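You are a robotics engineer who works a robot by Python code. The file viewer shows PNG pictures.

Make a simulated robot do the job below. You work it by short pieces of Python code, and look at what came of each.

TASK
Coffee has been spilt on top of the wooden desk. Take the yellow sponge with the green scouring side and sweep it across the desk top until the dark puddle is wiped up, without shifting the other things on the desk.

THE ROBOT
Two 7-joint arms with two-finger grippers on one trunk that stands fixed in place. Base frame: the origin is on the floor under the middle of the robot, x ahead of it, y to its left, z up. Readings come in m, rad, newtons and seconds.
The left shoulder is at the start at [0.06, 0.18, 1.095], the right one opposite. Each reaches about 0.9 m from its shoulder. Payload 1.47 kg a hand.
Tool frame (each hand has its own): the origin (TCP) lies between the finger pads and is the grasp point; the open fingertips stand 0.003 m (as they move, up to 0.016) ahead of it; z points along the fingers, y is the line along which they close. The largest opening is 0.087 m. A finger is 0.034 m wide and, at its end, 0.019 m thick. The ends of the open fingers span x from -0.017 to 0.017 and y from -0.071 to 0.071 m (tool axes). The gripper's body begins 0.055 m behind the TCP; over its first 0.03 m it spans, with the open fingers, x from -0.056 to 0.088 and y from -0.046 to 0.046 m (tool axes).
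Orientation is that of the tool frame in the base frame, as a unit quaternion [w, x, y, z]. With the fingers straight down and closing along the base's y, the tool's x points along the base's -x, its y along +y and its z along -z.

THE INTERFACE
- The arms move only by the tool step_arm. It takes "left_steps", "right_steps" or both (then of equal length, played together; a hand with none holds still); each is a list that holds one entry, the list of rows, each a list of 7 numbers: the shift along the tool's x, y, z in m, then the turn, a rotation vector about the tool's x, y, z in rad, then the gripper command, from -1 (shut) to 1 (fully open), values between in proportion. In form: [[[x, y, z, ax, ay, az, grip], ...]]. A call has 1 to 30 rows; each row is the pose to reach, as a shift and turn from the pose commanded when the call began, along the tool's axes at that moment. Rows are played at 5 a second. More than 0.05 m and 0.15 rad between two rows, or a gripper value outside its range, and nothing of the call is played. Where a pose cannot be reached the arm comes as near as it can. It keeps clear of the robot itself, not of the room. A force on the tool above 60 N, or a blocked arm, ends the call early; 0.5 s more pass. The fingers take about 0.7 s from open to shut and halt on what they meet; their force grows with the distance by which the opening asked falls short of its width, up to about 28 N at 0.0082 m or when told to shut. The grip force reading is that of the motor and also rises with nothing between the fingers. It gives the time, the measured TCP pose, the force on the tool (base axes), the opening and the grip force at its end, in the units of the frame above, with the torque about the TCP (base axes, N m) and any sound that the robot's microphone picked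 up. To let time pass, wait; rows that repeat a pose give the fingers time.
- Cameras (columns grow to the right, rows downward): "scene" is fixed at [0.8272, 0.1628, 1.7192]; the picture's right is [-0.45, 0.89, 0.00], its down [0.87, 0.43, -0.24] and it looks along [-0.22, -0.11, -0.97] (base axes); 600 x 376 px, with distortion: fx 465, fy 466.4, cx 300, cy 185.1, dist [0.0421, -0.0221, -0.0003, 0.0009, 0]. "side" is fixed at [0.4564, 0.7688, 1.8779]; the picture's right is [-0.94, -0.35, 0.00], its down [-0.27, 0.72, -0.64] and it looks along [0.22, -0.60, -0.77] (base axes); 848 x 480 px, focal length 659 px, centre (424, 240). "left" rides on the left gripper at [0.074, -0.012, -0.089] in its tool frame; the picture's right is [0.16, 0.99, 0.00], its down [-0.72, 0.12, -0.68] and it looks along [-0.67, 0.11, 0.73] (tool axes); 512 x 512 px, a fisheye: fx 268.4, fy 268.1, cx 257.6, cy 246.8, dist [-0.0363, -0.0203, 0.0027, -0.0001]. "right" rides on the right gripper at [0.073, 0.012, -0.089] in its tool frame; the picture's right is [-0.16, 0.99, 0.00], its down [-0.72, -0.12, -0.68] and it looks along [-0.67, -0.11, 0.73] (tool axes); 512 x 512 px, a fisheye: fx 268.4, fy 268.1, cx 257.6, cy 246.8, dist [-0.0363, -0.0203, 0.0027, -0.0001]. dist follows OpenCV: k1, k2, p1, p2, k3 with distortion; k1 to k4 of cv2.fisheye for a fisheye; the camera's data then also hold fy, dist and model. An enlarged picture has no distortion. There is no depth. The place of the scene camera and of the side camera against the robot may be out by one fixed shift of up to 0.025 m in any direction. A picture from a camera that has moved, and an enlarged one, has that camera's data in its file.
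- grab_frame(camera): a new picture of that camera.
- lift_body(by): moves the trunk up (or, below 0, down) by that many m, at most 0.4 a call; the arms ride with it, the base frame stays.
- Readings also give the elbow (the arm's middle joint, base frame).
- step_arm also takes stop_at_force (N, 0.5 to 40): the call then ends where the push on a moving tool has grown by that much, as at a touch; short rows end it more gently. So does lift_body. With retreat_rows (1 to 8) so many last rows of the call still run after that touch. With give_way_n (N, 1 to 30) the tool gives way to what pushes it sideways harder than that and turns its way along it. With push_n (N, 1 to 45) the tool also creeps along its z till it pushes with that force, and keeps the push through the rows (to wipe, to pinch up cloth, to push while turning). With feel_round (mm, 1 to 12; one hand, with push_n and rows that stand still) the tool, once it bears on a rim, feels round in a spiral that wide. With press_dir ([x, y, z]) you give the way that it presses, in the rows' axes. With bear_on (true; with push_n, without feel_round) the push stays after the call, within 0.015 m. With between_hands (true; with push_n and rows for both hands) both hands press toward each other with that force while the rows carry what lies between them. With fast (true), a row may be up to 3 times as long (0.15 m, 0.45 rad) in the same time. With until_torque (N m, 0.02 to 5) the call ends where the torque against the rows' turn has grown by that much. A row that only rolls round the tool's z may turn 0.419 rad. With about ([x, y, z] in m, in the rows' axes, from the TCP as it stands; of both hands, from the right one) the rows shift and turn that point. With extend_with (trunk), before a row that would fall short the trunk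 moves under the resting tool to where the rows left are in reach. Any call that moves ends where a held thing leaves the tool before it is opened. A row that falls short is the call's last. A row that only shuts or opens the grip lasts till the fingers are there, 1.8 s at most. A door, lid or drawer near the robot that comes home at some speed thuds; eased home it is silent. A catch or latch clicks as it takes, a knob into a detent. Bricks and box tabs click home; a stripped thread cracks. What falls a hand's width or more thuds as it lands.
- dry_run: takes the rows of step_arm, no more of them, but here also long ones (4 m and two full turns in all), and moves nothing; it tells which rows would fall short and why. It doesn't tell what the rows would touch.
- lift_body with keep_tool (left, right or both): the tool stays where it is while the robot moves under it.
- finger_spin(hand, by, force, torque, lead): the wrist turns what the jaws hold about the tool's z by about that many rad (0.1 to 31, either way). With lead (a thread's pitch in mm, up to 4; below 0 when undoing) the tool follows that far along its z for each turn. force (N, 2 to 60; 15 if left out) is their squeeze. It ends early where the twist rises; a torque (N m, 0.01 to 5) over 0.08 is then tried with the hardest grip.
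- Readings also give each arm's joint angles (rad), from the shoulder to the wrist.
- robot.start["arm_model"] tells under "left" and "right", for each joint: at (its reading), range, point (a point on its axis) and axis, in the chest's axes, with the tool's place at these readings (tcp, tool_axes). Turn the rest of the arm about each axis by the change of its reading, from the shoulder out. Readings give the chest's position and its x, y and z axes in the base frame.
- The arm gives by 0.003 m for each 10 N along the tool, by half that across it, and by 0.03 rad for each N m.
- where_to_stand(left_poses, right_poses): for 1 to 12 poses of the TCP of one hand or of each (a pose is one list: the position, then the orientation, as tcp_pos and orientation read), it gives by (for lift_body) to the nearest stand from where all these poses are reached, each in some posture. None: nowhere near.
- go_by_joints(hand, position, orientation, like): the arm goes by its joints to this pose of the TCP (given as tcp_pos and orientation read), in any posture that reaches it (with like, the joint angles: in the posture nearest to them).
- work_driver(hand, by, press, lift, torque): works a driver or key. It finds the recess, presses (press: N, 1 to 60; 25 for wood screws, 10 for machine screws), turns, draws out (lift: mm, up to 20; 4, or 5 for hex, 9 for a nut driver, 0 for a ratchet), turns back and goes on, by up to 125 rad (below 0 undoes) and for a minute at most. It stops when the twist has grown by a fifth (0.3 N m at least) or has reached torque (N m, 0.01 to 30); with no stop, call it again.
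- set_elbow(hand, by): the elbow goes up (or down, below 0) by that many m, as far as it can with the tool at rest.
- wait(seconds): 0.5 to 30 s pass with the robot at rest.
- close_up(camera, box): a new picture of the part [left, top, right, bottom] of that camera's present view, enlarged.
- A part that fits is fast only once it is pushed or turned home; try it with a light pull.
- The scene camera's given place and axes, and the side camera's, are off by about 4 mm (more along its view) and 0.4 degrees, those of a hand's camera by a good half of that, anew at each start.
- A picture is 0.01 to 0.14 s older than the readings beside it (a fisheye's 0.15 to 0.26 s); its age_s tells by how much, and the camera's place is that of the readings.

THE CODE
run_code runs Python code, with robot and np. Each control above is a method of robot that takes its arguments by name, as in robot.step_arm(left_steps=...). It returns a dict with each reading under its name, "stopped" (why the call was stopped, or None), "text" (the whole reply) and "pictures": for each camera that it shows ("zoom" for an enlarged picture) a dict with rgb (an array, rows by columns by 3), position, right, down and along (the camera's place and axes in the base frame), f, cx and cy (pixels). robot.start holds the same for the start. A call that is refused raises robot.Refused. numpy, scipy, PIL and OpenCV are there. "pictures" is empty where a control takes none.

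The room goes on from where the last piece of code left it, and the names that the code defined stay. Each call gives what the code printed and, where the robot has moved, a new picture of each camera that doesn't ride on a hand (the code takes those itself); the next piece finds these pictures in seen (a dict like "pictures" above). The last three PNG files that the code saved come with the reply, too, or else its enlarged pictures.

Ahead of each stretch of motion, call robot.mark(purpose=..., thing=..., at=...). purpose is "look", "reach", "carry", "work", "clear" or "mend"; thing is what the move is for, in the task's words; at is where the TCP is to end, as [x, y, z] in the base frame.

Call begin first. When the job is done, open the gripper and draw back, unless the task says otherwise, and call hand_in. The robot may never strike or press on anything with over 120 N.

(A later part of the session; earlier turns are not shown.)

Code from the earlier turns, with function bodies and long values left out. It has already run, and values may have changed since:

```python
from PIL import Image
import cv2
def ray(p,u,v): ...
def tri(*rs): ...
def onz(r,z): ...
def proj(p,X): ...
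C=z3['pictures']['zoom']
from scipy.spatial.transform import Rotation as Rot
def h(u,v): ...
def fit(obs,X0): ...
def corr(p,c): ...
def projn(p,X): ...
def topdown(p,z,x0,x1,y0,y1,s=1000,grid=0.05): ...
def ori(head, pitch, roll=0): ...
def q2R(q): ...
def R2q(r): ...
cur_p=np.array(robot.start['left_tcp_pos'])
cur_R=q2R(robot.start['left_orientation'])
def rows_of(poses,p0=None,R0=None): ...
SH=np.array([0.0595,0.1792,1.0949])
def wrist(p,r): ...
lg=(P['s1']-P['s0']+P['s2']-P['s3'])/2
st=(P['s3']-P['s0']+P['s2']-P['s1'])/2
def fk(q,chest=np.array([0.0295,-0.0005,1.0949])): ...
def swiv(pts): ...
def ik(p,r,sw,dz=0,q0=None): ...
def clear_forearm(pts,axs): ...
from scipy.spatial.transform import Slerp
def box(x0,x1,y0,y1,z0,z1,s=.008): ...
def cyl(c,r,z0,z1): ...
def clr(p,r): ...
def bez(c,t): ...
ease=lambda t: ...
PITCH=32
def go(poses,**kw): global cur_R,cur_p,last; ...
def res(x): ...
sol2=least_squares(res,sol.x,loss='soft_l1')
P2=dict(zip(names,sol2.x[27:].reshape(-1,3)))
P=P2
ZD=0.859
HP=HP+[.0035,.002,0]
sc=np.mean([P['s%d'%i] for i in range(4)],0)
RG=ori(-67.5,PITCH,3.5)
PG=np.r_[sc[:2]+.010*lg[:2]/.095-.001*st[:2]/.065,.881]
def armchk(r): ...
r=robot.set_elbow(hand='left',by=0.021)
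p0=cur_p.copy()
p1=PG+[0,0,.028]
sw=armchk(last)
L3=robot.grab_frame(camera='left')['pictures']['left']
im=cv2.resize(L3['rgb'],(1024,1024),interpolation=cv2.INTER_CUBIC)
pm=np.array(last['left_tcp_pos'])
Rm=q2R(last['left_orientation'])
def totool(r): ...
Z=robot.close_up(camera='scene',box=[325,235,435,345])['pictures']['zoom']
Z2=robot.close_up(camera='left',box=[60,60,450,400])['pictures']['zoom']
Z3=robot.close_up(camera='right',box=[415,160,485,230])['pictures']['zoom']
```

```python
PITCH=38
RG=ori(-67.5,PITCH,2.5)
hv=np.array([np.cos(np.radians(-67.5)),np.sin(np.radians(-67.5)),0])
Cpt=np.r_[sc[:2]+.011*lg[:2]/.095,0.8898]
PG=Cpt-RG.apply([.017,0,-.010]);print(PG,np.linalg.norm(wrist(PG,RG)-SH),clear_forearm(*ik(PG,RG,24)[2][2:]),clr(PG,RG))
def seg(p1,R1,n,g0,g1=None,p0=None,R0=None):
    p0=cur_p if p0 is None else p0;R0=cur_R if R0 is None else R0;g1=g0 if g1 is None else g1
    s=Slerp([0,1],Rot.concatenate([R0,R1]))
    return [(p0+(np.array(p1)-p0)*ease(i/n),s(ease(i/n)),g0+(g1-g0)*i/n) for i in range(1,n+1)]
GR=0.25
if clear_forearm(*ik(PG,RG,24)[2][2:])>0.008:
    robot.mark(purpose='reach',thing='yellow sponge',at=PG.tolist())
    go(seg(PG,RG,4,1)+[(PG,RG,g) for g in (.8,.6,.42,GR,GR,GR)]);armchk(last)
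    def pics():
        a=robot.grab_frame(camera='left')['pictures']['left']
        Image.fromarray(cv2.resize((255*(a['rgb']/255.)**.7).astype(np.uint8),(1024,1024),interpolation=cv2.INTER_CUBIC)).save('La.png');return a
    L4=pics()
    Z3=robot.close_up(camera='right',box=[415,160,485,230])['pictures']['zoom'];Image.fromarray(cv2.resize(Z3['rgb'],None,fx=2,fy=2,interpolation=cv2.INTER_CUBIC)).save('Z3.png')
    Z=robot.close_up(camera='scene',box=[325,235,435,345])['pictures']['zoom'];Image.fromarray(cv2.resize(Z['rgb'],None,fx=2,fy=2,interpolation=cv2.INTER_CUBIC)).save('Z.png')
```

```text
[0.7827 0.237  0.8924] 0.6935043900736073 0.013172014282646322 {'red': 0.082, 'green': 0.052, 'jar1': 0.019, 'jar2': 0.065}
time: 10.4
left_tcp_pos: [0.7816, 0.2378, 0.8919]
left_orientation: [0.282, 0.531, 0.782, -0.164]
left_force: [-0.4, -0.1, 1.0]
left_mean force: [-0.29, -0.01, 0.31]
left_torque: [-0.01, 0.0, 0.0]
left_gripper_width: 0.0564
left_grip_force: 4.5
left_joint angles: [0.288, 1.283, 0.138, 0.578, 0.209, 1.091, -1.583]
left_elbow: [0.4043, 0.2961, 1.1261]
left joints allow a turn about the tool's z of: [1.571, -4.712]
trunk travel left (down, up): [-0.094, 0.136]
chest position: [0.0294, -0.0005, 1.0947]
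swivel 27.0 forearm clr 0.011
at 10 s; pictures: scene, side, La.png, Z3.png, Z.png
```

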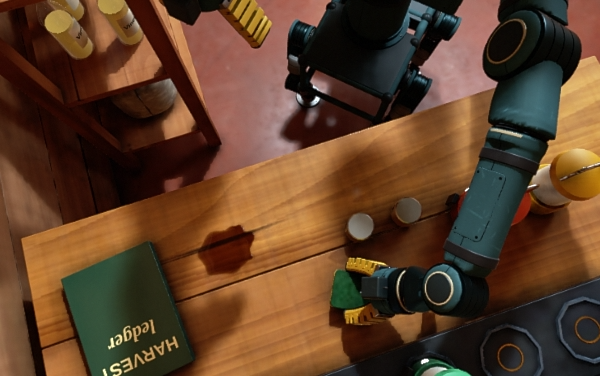

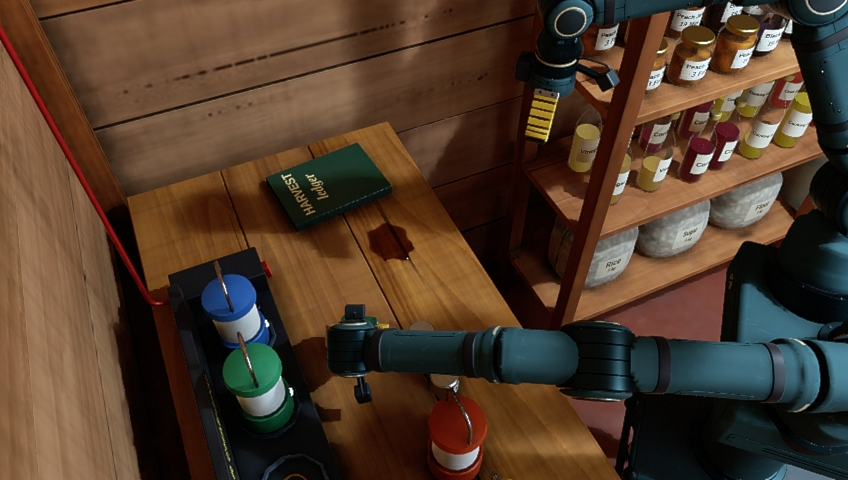

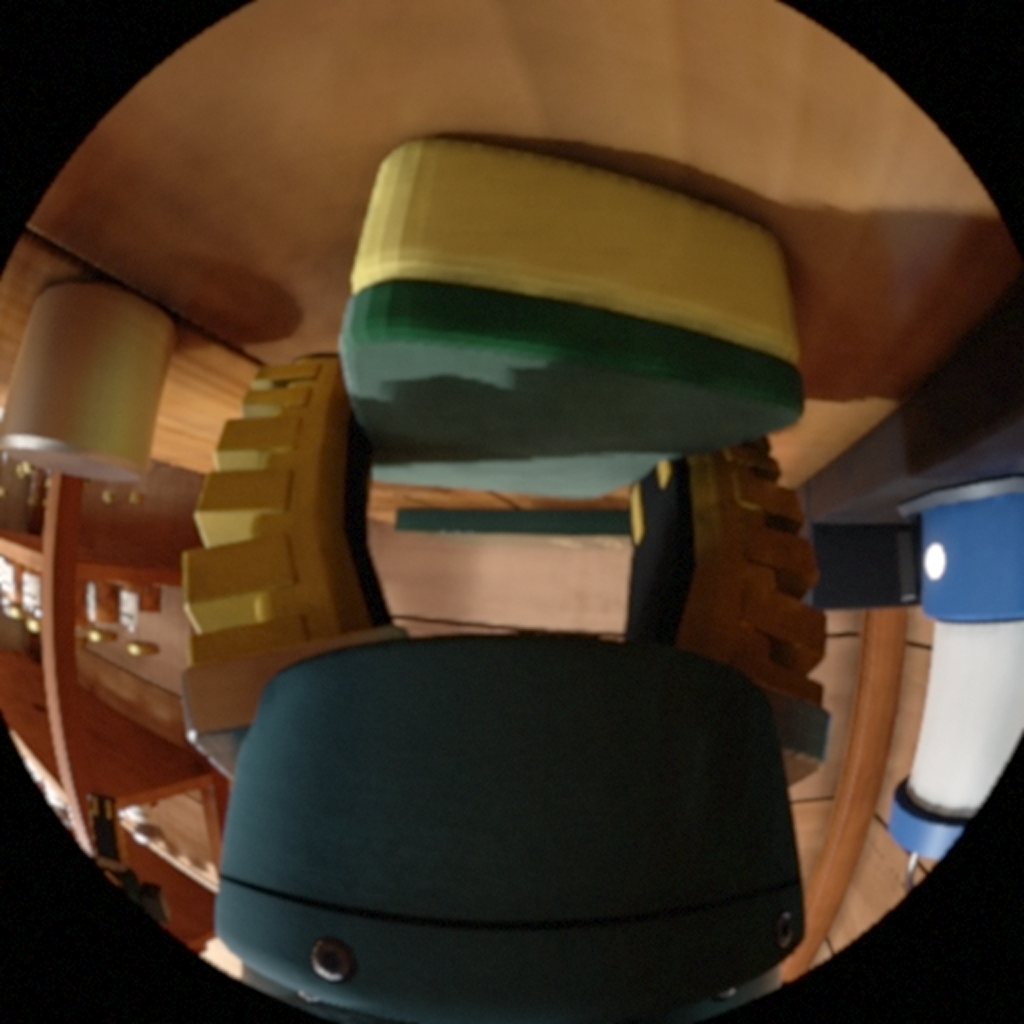

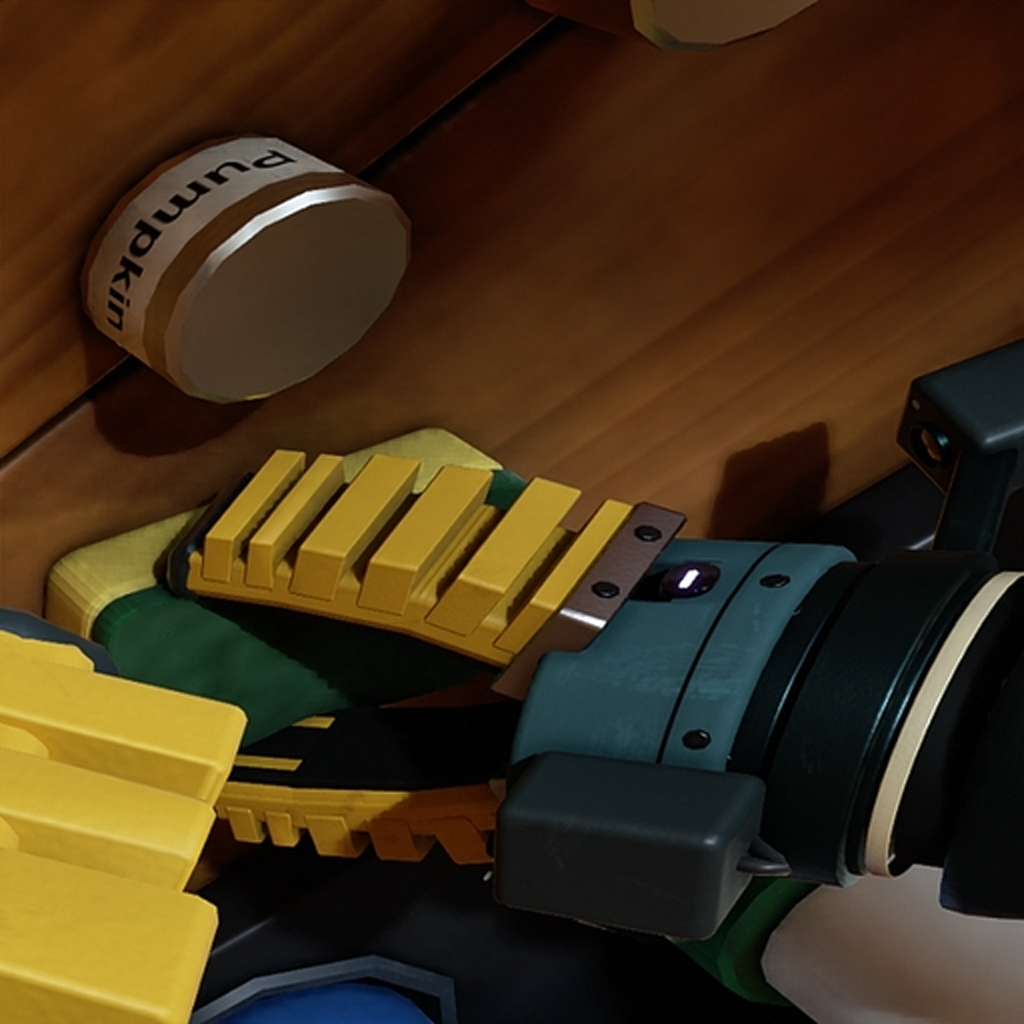

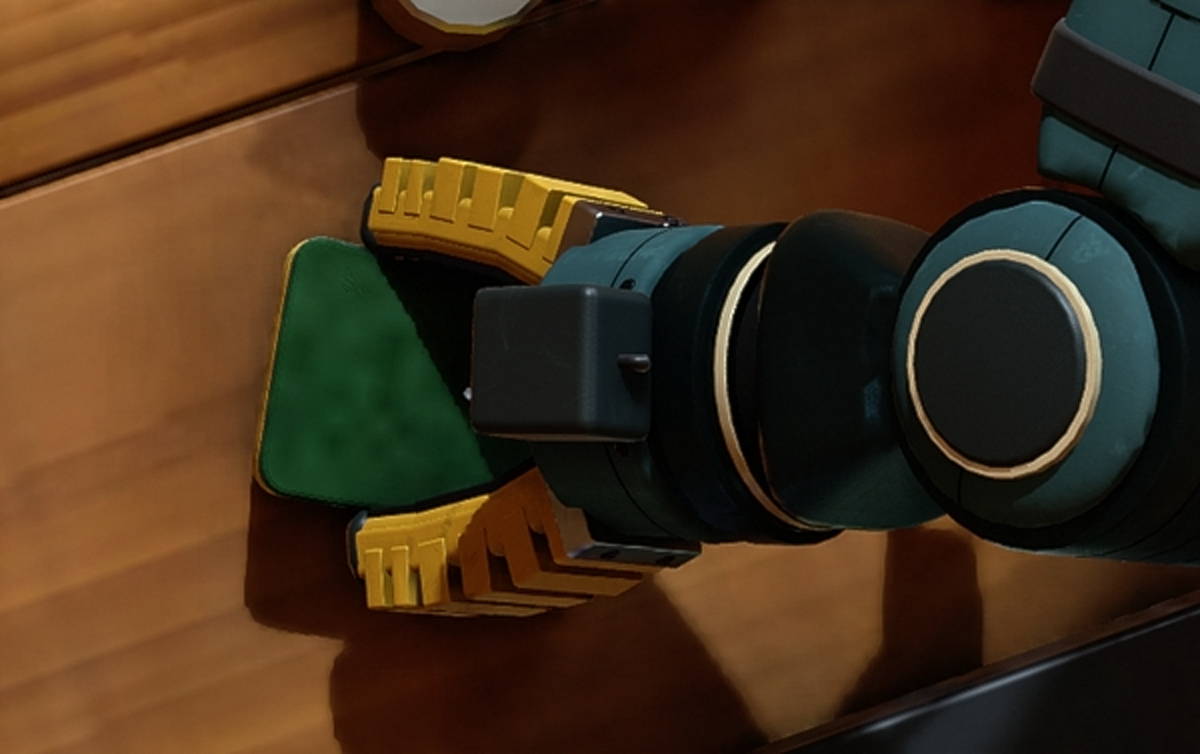

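```python
GR=-0.05
go([(PG,RG,g) for g in (.1,GR,GR)])
L5=pics()
Z3=robot.close_up(camera='right',box=[415,160,485,230])['pictures']['zoom'];Image.fromarray(cv2.resize(Z3['rgb'],None,fx=2,fy=2,interpolation=cv2.INTER_CUBIC)).save('Z3.png')
Z=robot.close_up(camera='scene',box=[325,235,435,345])['pictures']['zoom'];Image.fromarray(cv2.resize(Z['rgb'],None,fx=2,fy=2,interpolation=cv2.INTER_CUBIC)).save('Z.png')
```

```text
time: 12.1
left_tcp_pos: [0.7813, 0.2377, 0.8936]
left_orientation: [0.283, 0.531, 0.782, -0.164]
left_force: [0.0, -0.8, 2.5]
left_mean force: [-0.02, 0.0, 1.78]
left_torque: [-0.01, 0.05, -0.02]
left_gripper_width: 0.0443
left_grip_force: 9.4
left_joint angles: [0.29, 1.279, 0.14, 0.583, 0.211, 1.087, -1.585]
left_elbow: [0.4066, 0.2974, 1.1243]
left joints allow a turn about the tool's z of: [1.571, -4.712]
trunk travel left (down, up): [-0.094, 0.136]
chest position: [0.0293, -0.0006, 1.0947]
at 12 s; pictures: scene, side, La.png, Z3.png, Z.png
```

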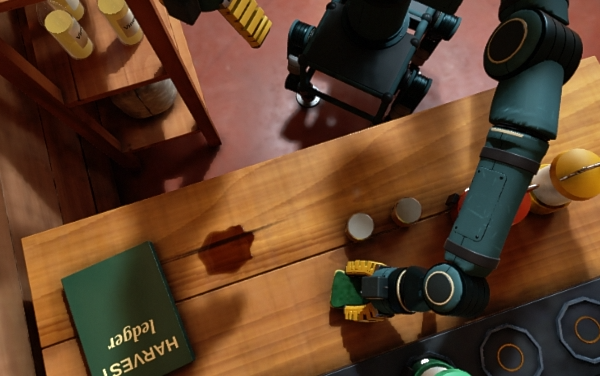

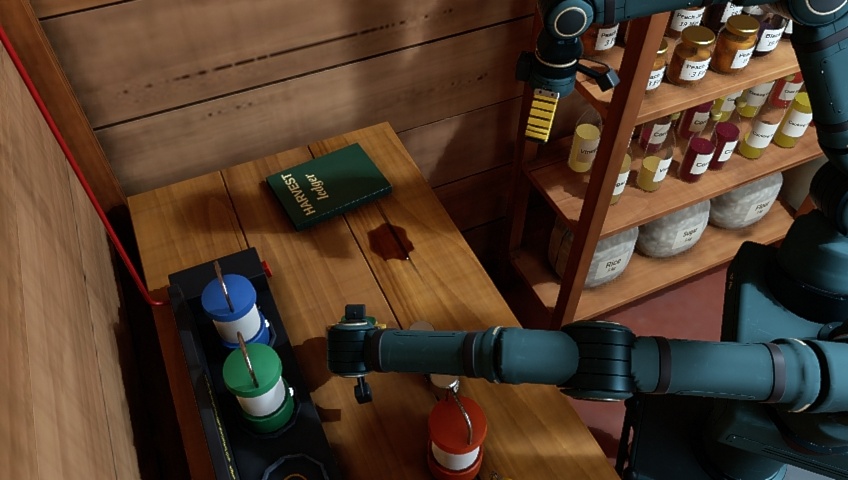

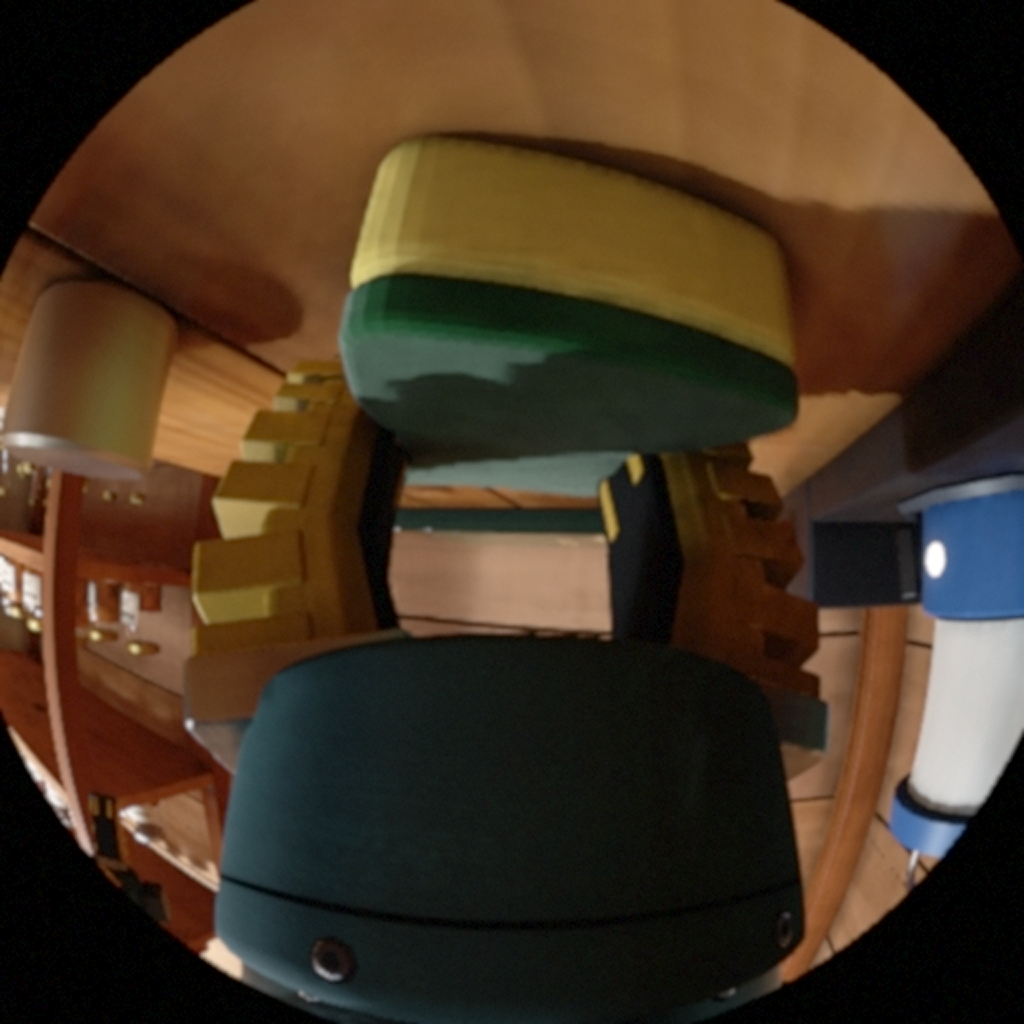

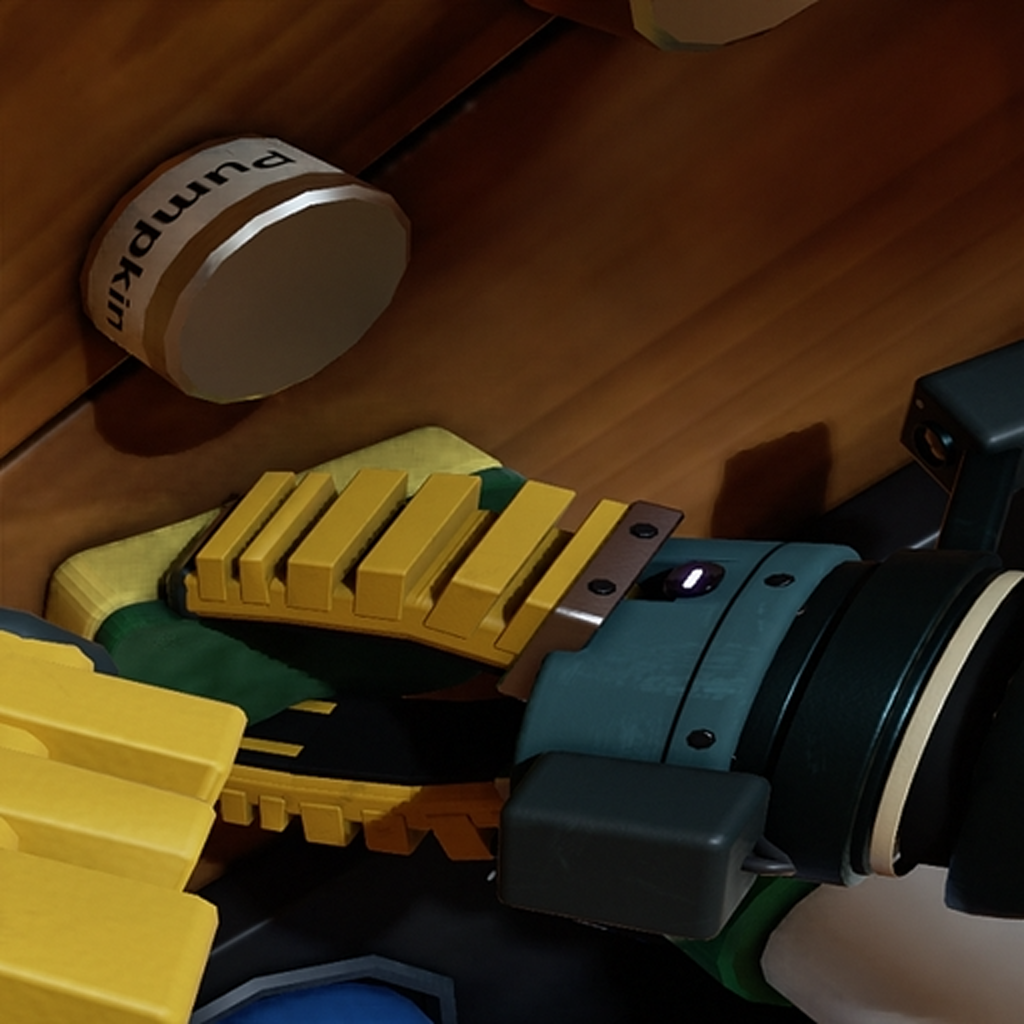

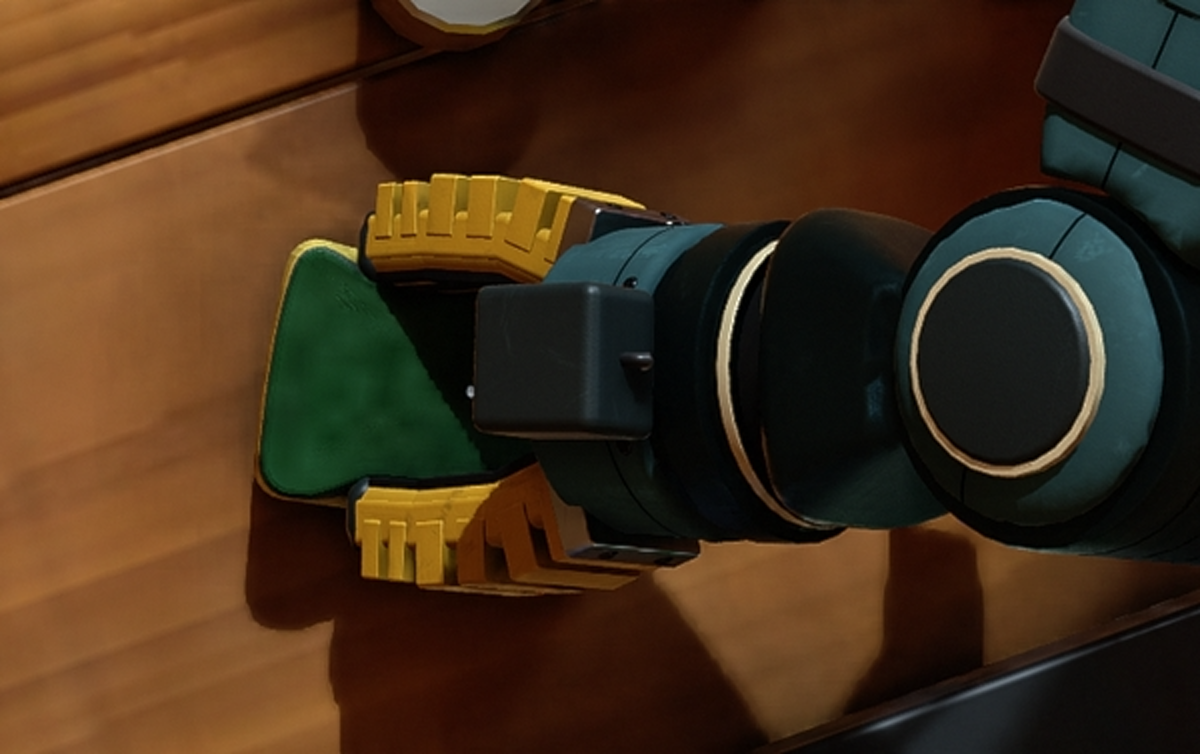

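```python
cC=corr(C,'scene')
outl=[(241,179),(256,155),(270,130),(310,120),(330,111),(354,107),(366,126),(391,128),(383,165),(387,194),(360,215),(343,236),(305,239),(270,242),(257,212)]
PUD=np.array([onz(ray(cC,*uv),ZD) for uv in outl]);print(PUD.min(0),PUD.max(0),PUD.mean(0))
RW=ori(-10,PITCH,2.5);W0=np.array([.842,-.034,.8935])
print('reach',np.linalg.norm(wrist(W0,RW)-SH))
end=W0+[0,0,.014];N=18;sl=Slerp([0,1],Rot.concatenate([RG,RW]))
path=[]
for i in range(1,N+1):
    t=ease(i/N)
    path.append((bez([PG,PG+[0,0,.085],[.79,.13,.975],end+[-.005,0,.05],end],t),sl(ease(np.clip((t-.05)/.9,0,1))),GR))
for p,r,g in path:print(p,round(np.linalg.norm(wrist(p,r)-SH),3),clr(p,r))
mx=max((a[1].inv()*b[1]).magnitude() for a,b in zip(path,path[1:]));print(mx)
d=robot.dry_run(left_steps=[rows_of(path)]);print(d['text'])
if d['text'].startswith('every') and mx<.15 and max(np.linalg.norm(wrist(p,r)-SH) for p,r,g in path)<.698:
    robot.mark(purpose='carry',thing='yellow sponge',at=W0.tolist())
    go(path);L6=pics()
    Z=robot.close_up(camera='side',box=[320,150,480,310])['pictures']['zoom'];Image.fromarray(Z['rgb']).save('Z.png')
    Z3=robot.close_up(camera='right',box=[260,160,380,280])['pictures']['zoom'];Image.fromarray(cv2.resize(Z3['rgb'],None,fx=2,fy=2,interpolation=cv2.INTER_CUBIC)).save('Z3.png')
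```

```text
[ 0.7696 -0.0424  0.859 ] [0.8741 0.0499 0.859 ] [0.8171 0.0031 0.859 ]
reach 0.6956828381936631
[0.7827 0.2369 0.8954] 0.693 {'red': 0.083, 'green': 0.052, 'jar1': 0.019, 'jar2': 0.067}
[0.7827 0.2362 0.9034] 0.693 {'red': 0.086, 'green': 0.052, 'jar1': 0.02, 'jar2': 0.07}
[0.783  0.2336 0.9148] 0.691 {'red': 0.09, 'green': 0.054, 'jar1': 0.019, 'jar2': 0.075}
[0.7836 0.2272 0.9275] 0.688 {'red': 0.089, 'green': 0.058, 'jar1': 0.021, 'jar2': 0.083}
[0.785  0.2157 0.9397] 0.682 {'red': 0.088, 'green': 0.07, 'jar1': 0.029, 'jar2': 0.085}
[0.7874 0.1981 0.9499] 0.673 {'red': 0.091, 'green': 0.088, 'jar1': 0.044, 'jar2': 0.077}
[0.7911 0.1743 0.9573] 0.662 {'red': 0.104, 'green': 0.114, 'jar1': 0.064, 'jar2': 0.075}
[0.7962 0.145  0.9612] 0.653 {'red': 0.132, 'green': 0.142, 'jar1': 0.058, 'jar2': 0.085}
[0.8027 0.1122 0.9618] 0.647 {'red': 0.161, 'green': 0.174, 'jar1': 0.059, 'jar2': 0.109}
[0.8101 0.0782 0.9593] 0.647 {'red': 0.198, 'green': 0.208, 'jar1': 0.066, 'jar2': 0.132}
[0.8178 0.0458 0.9542] 0.654 {'red': 0.233, 'green': 0.242, 'jar1': 0.09, 'jar2': 0.163}
[0.8251 0.0175 0.9471] 0.664 {'red': 0.268, 'green': 0.272, 'jar1': 0.121, 'jar2': 0.195}
[ 0.8313 -0.0047  0.9386] 0.675 {'red': 0.297, 'green': 0.296, 'jar1': 0.148, 'jar2': 0.221}
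[ 0.8361 -0.0201  0.9298] 0.684 {'red': 0.314, 'green': 0.312, 'jar1': 0.166, 'jar2': 0.239}
[ 0.8393 -0.029   0.9213] 0.69 {'red': 0.323, 'green': 0.321, 'jar1': 0.175, 'jar2': 0.248}
[ 0.841  -0.0329  0.9141] 0.693 {'red': 0.325, 'green': 0.325, 'jar1': 0.178, 'jar2': 0.251}
[ 0.8418 -0.0339  0.9093] 0.695 {'red': 0.325, 'green': 0.326, 'jar1': 0.179, 'jar2': 0.251}
[ 0.842  -0.034   0.9075] 0.695 {'red': 0.325, 'green': 0.326, 'jar1': 0.178, 'jar2': 0.251}
0.1372366032808444
every row is in reach
time: 16.1
left_tcp_pos: [0.8432, -0.0347, 0.9075]
left_orientation: [0.326, 0.09, 0.941, -0.009]
left_force: [0.2, 0.1, -0.2]
left_torque: [0.02, -0.02, 0.02]
left_gripper_width: 0.0441
left_grip_force: 7.8
left_joint angles: [-0.421, 1.517, -0.681, 0.538, 0.291, 0.599, 0.049]
left_elbow: [0.4033, 0.0559, 1.1284]
left joints allow a turn about the tool's z of: [3.316, -3.142]
trunk travel left (down, up): [-0.094, 0.136]
chest position: [0.0296, -0.0005, 1.095]
at 16 s; pictures: scene, side, La.png, Z.png, Z3.png
```

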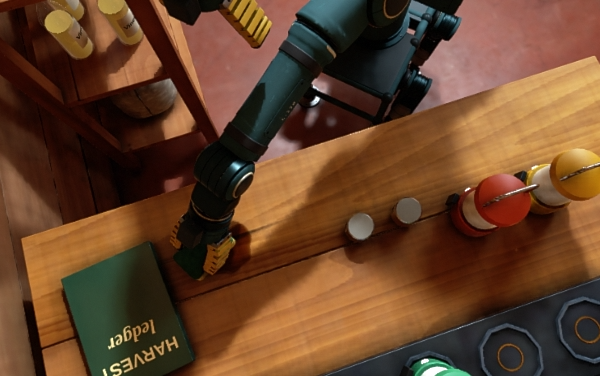

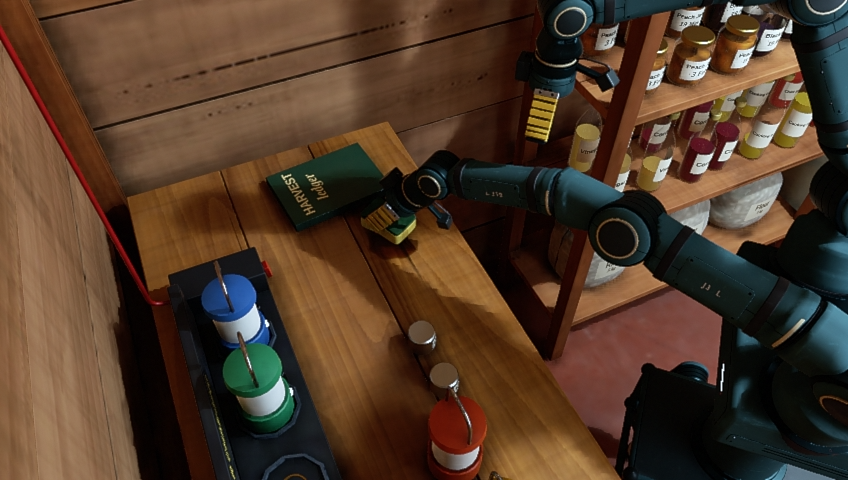

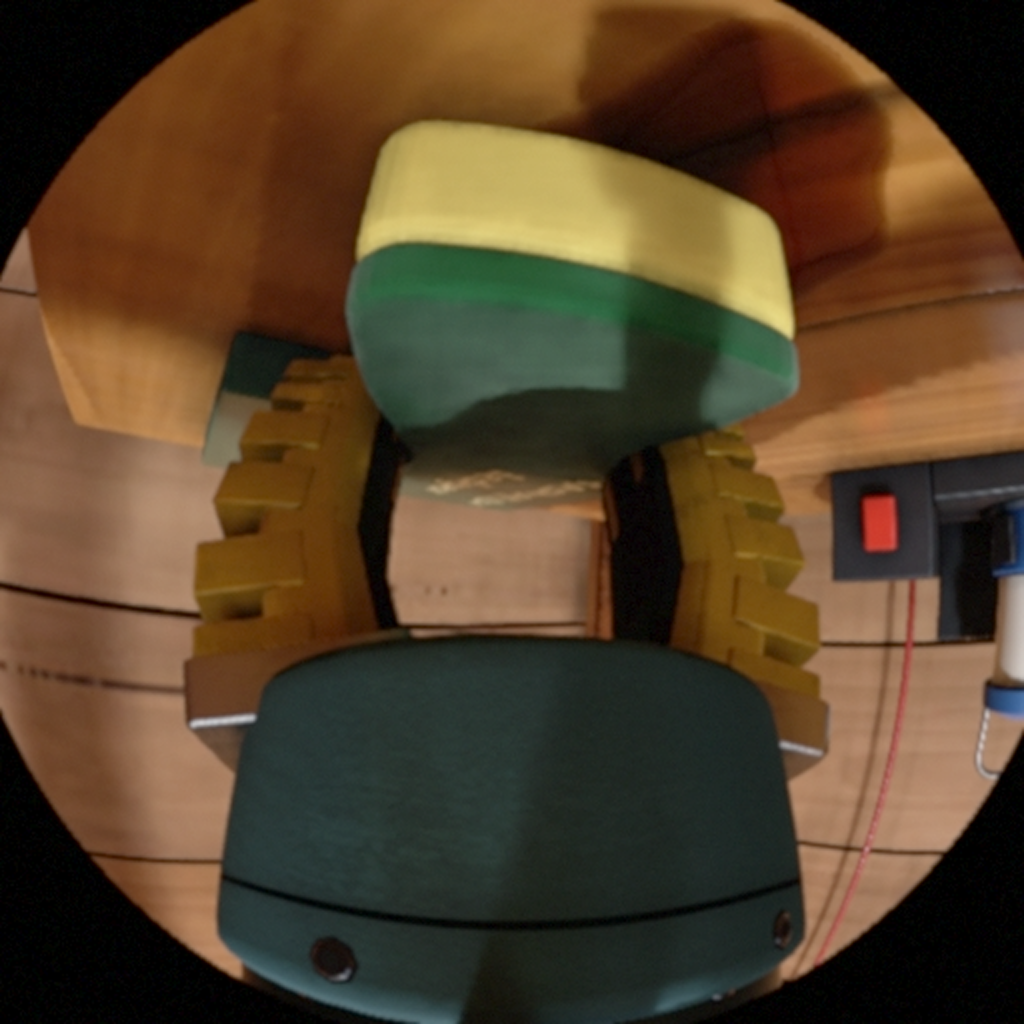

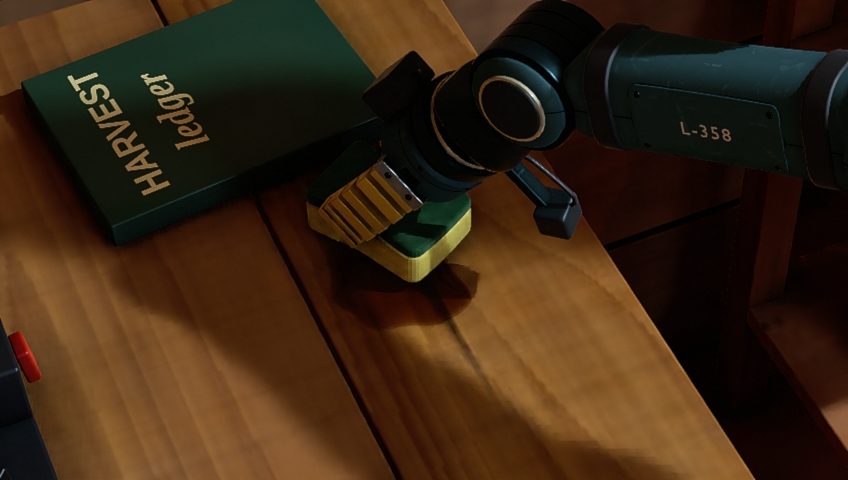

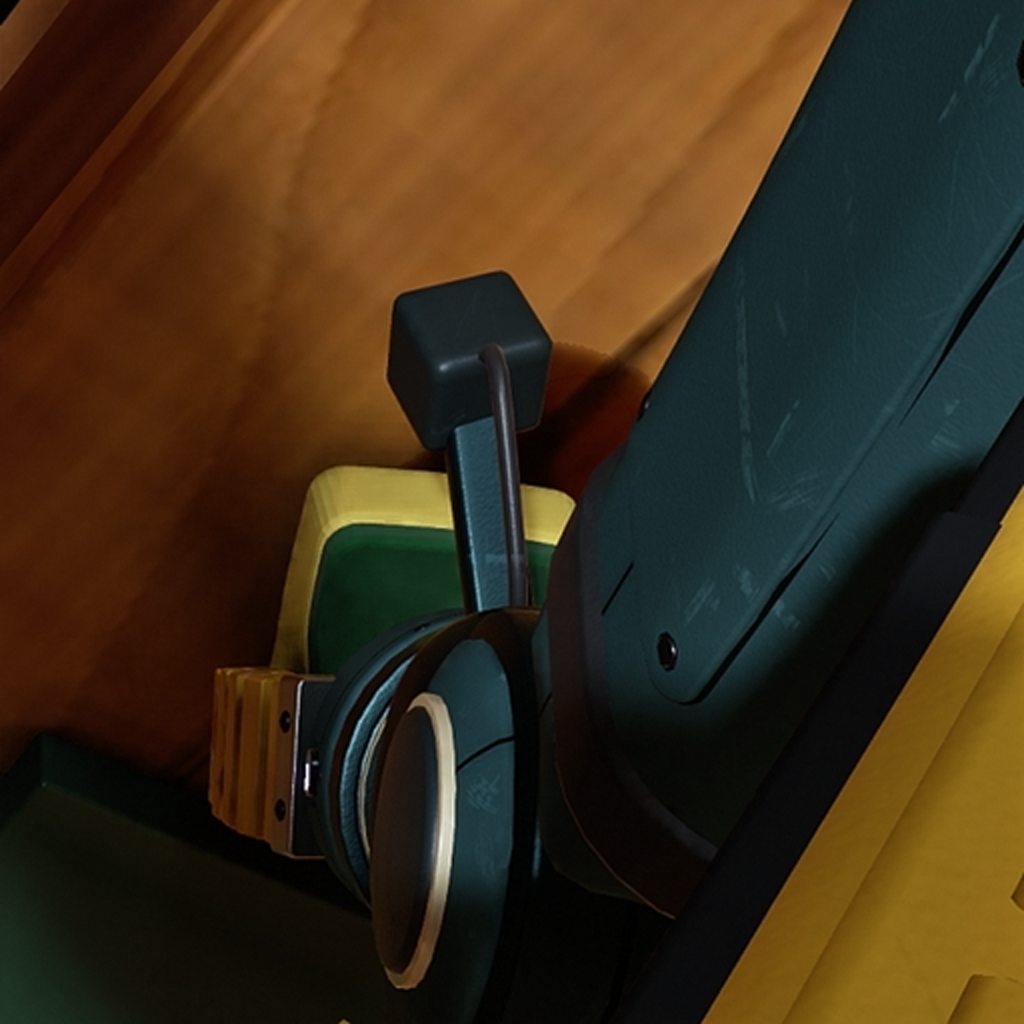

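```python
robot.mark(purpose='work',thing='wipe the coffee puddle with the sponge',at=[.842,-.034,.89])
p0=cur_p.copy()
go([(np.r_[p0[:2],z],RW,GR) for z in (.903,.899,.896,.8935,.8915,.8895,.888,.887)],stop_at_force=4)
def look(box=[320,170,480,330]):
    Z=robot.close_up(camera='side',box=box)['pictures']['zoom'];Image.fromarray((255*(Z['rgb']/255.)**.7).astype(np.uint8)).save('Z.png');return Z
L7=pics();Z=look()
```

```text
time: 18.1
left_tcp_pos: [0.842, -0.0352, 0.8932]
left_orientation: [0.326, 0.091, 0.941, -0.009]
left_force: [-0.2, 0.6, 3.7]
left_torque: [0.0, 0.02, 0.01]
left_gripper_width: 0.0442
left_grip_force: 9.0
left_joint angles: [-0.415, 1.536, -0.677, 0.541, 0.29, 0.574, 0.052]
left_elbow: [0.4021, 0.0561, 1.124]
left joints allow a turn about the tool's z of: [3.316, -3.142]
trunk travel left (down, up): [-0.094, 0.136]
chest position: [0.0293, -0.0005, 1.095]
stopped in row 7 (left hand): the force on the tool changed by as much as was asked; the commanded pose now lies on the row's line, as far along as the tool got
at 18 s; pictures: scene, side, La.png, Z.png
```

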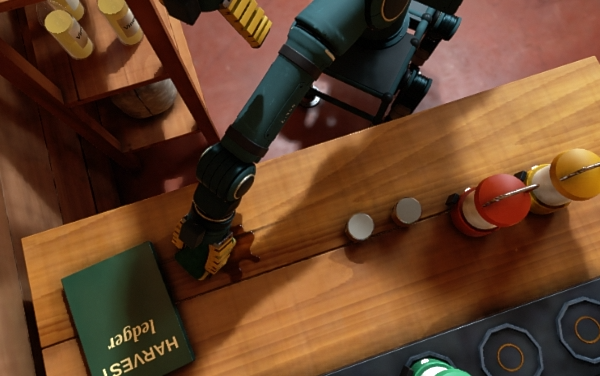

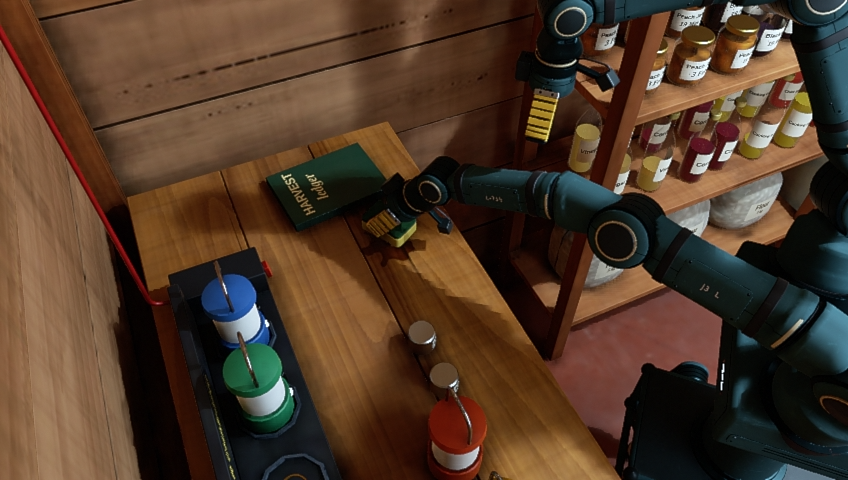

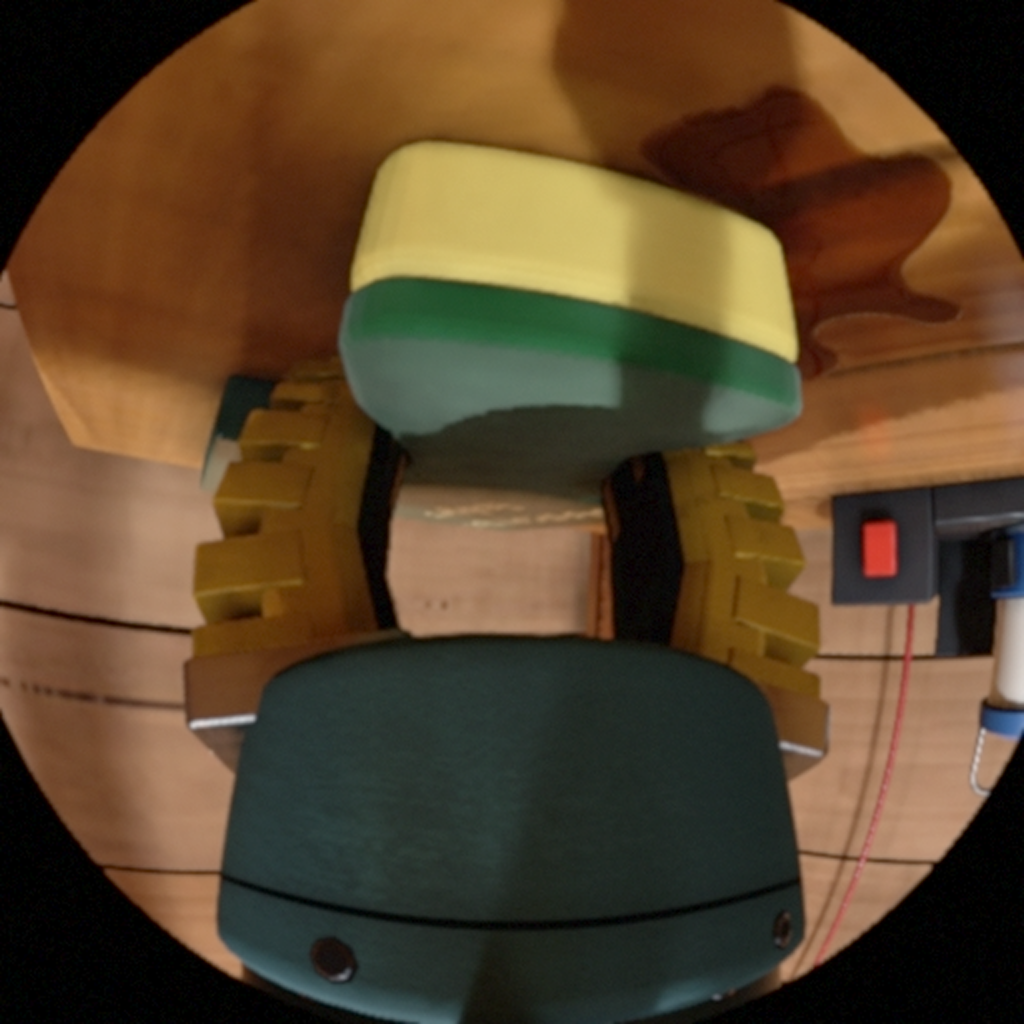

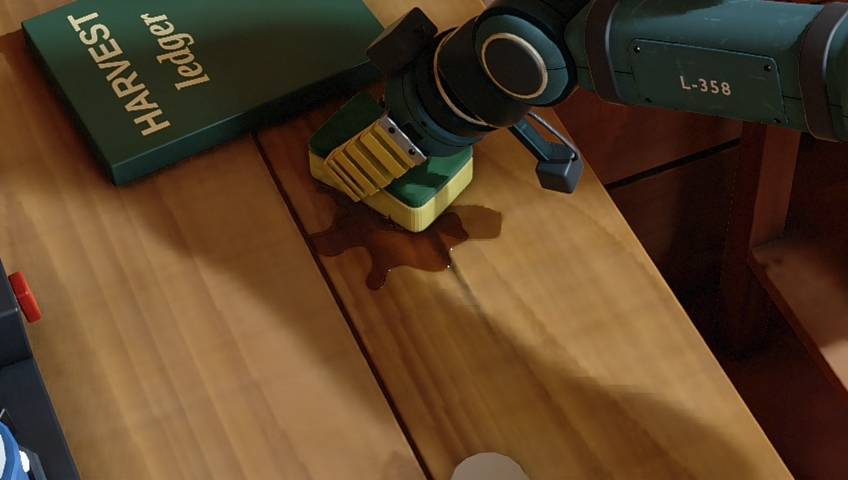

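```python
def maps(name='M.png',x0=.70,x1=.95,y0=-.13,y1=.17):
    a=robot.close_up(camera='side',box=[320,180,470,330])['pictures']['zoom'];b=robot.close_up(camera='scene',box=[150,170,320,335])['pictures']['zoom']
    im=np.hstack([topdown(corr(a,'side'),ZD,x0,x1,y0,y1,2500),topdown(corr(b,'scene'),ZD,x0,x1,y0,y1,2500)])
    Image.fromarray((255*(im/255.)**.7).astype(np.uint8)).save(name);return a,b
maps('M0.png')
def wipe(pts,step=.008,push=4,heads=None):
    pts=np.vstack([cur_p[:2],pts]);s=np.r_[0,np.cumsum(np.linalg.norm(np.diff(pts,axis=0),axis=1))]
    n=int(np.ceil(s[-1]/step));assert n<=30,n
    u=np.linspace(0,s[-1],n+1)[1:]
    poses=[(np.array([np.interp(t,s,pts[:,0]),np.interp(t,s,pts[:,1]),cur_p[2]]),RW if heads is None else ori(np.interp(t,s,heads),PITCH,2.5),GR) for t in u]
    mr=max(np.linalg.norm(wrist(p,r)-SH) for p,r,g in poses);print('max reach',round(mr,4),'min clr',min(min(clr(p,r).values()) for p,r,g in poses));assert mr<.7005
    return go(poses,push_n=push,press_dir=cur_R.inv().apply([0,0,-1]).tolist())
robot.mark(purpose='work',thing='wipe the coffee puddle with the sponge',at=[.848,.085,.893])
wipe([[.849,-.005],[.852,.03],[.848,.085]])
L8=pics();maps();
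```

```text
max reach 0.6956 min clr 0.063
time: 21.7
left_tcp_pos: [0.8476, 0.0847, 0.8908]
left_orientation: [0.327, 0.089, 0.941, -0.01]
left_force: [0.4, -1.5, 3.9]
left_torque: [-0.03, 0.01, 0.01]
left_gripper_width: 0.0442
left_grip_force: 8.8
left_joint angles: [-0.269, 1.354, -0.518, 0.784, 0.295, 0.431, -0.232]
left_elbow: [0.4145, 0.1223, 1.1629]
left joints allow a turn about the tool's z of: [3.316, -3.491]
trunk travel left (down, up): [-0.094, 0.136]
chest position: [0.0292, -0.0007, 1.095]
at 22 s; pictures: scene, side, M0.png, La.png, M.png
```

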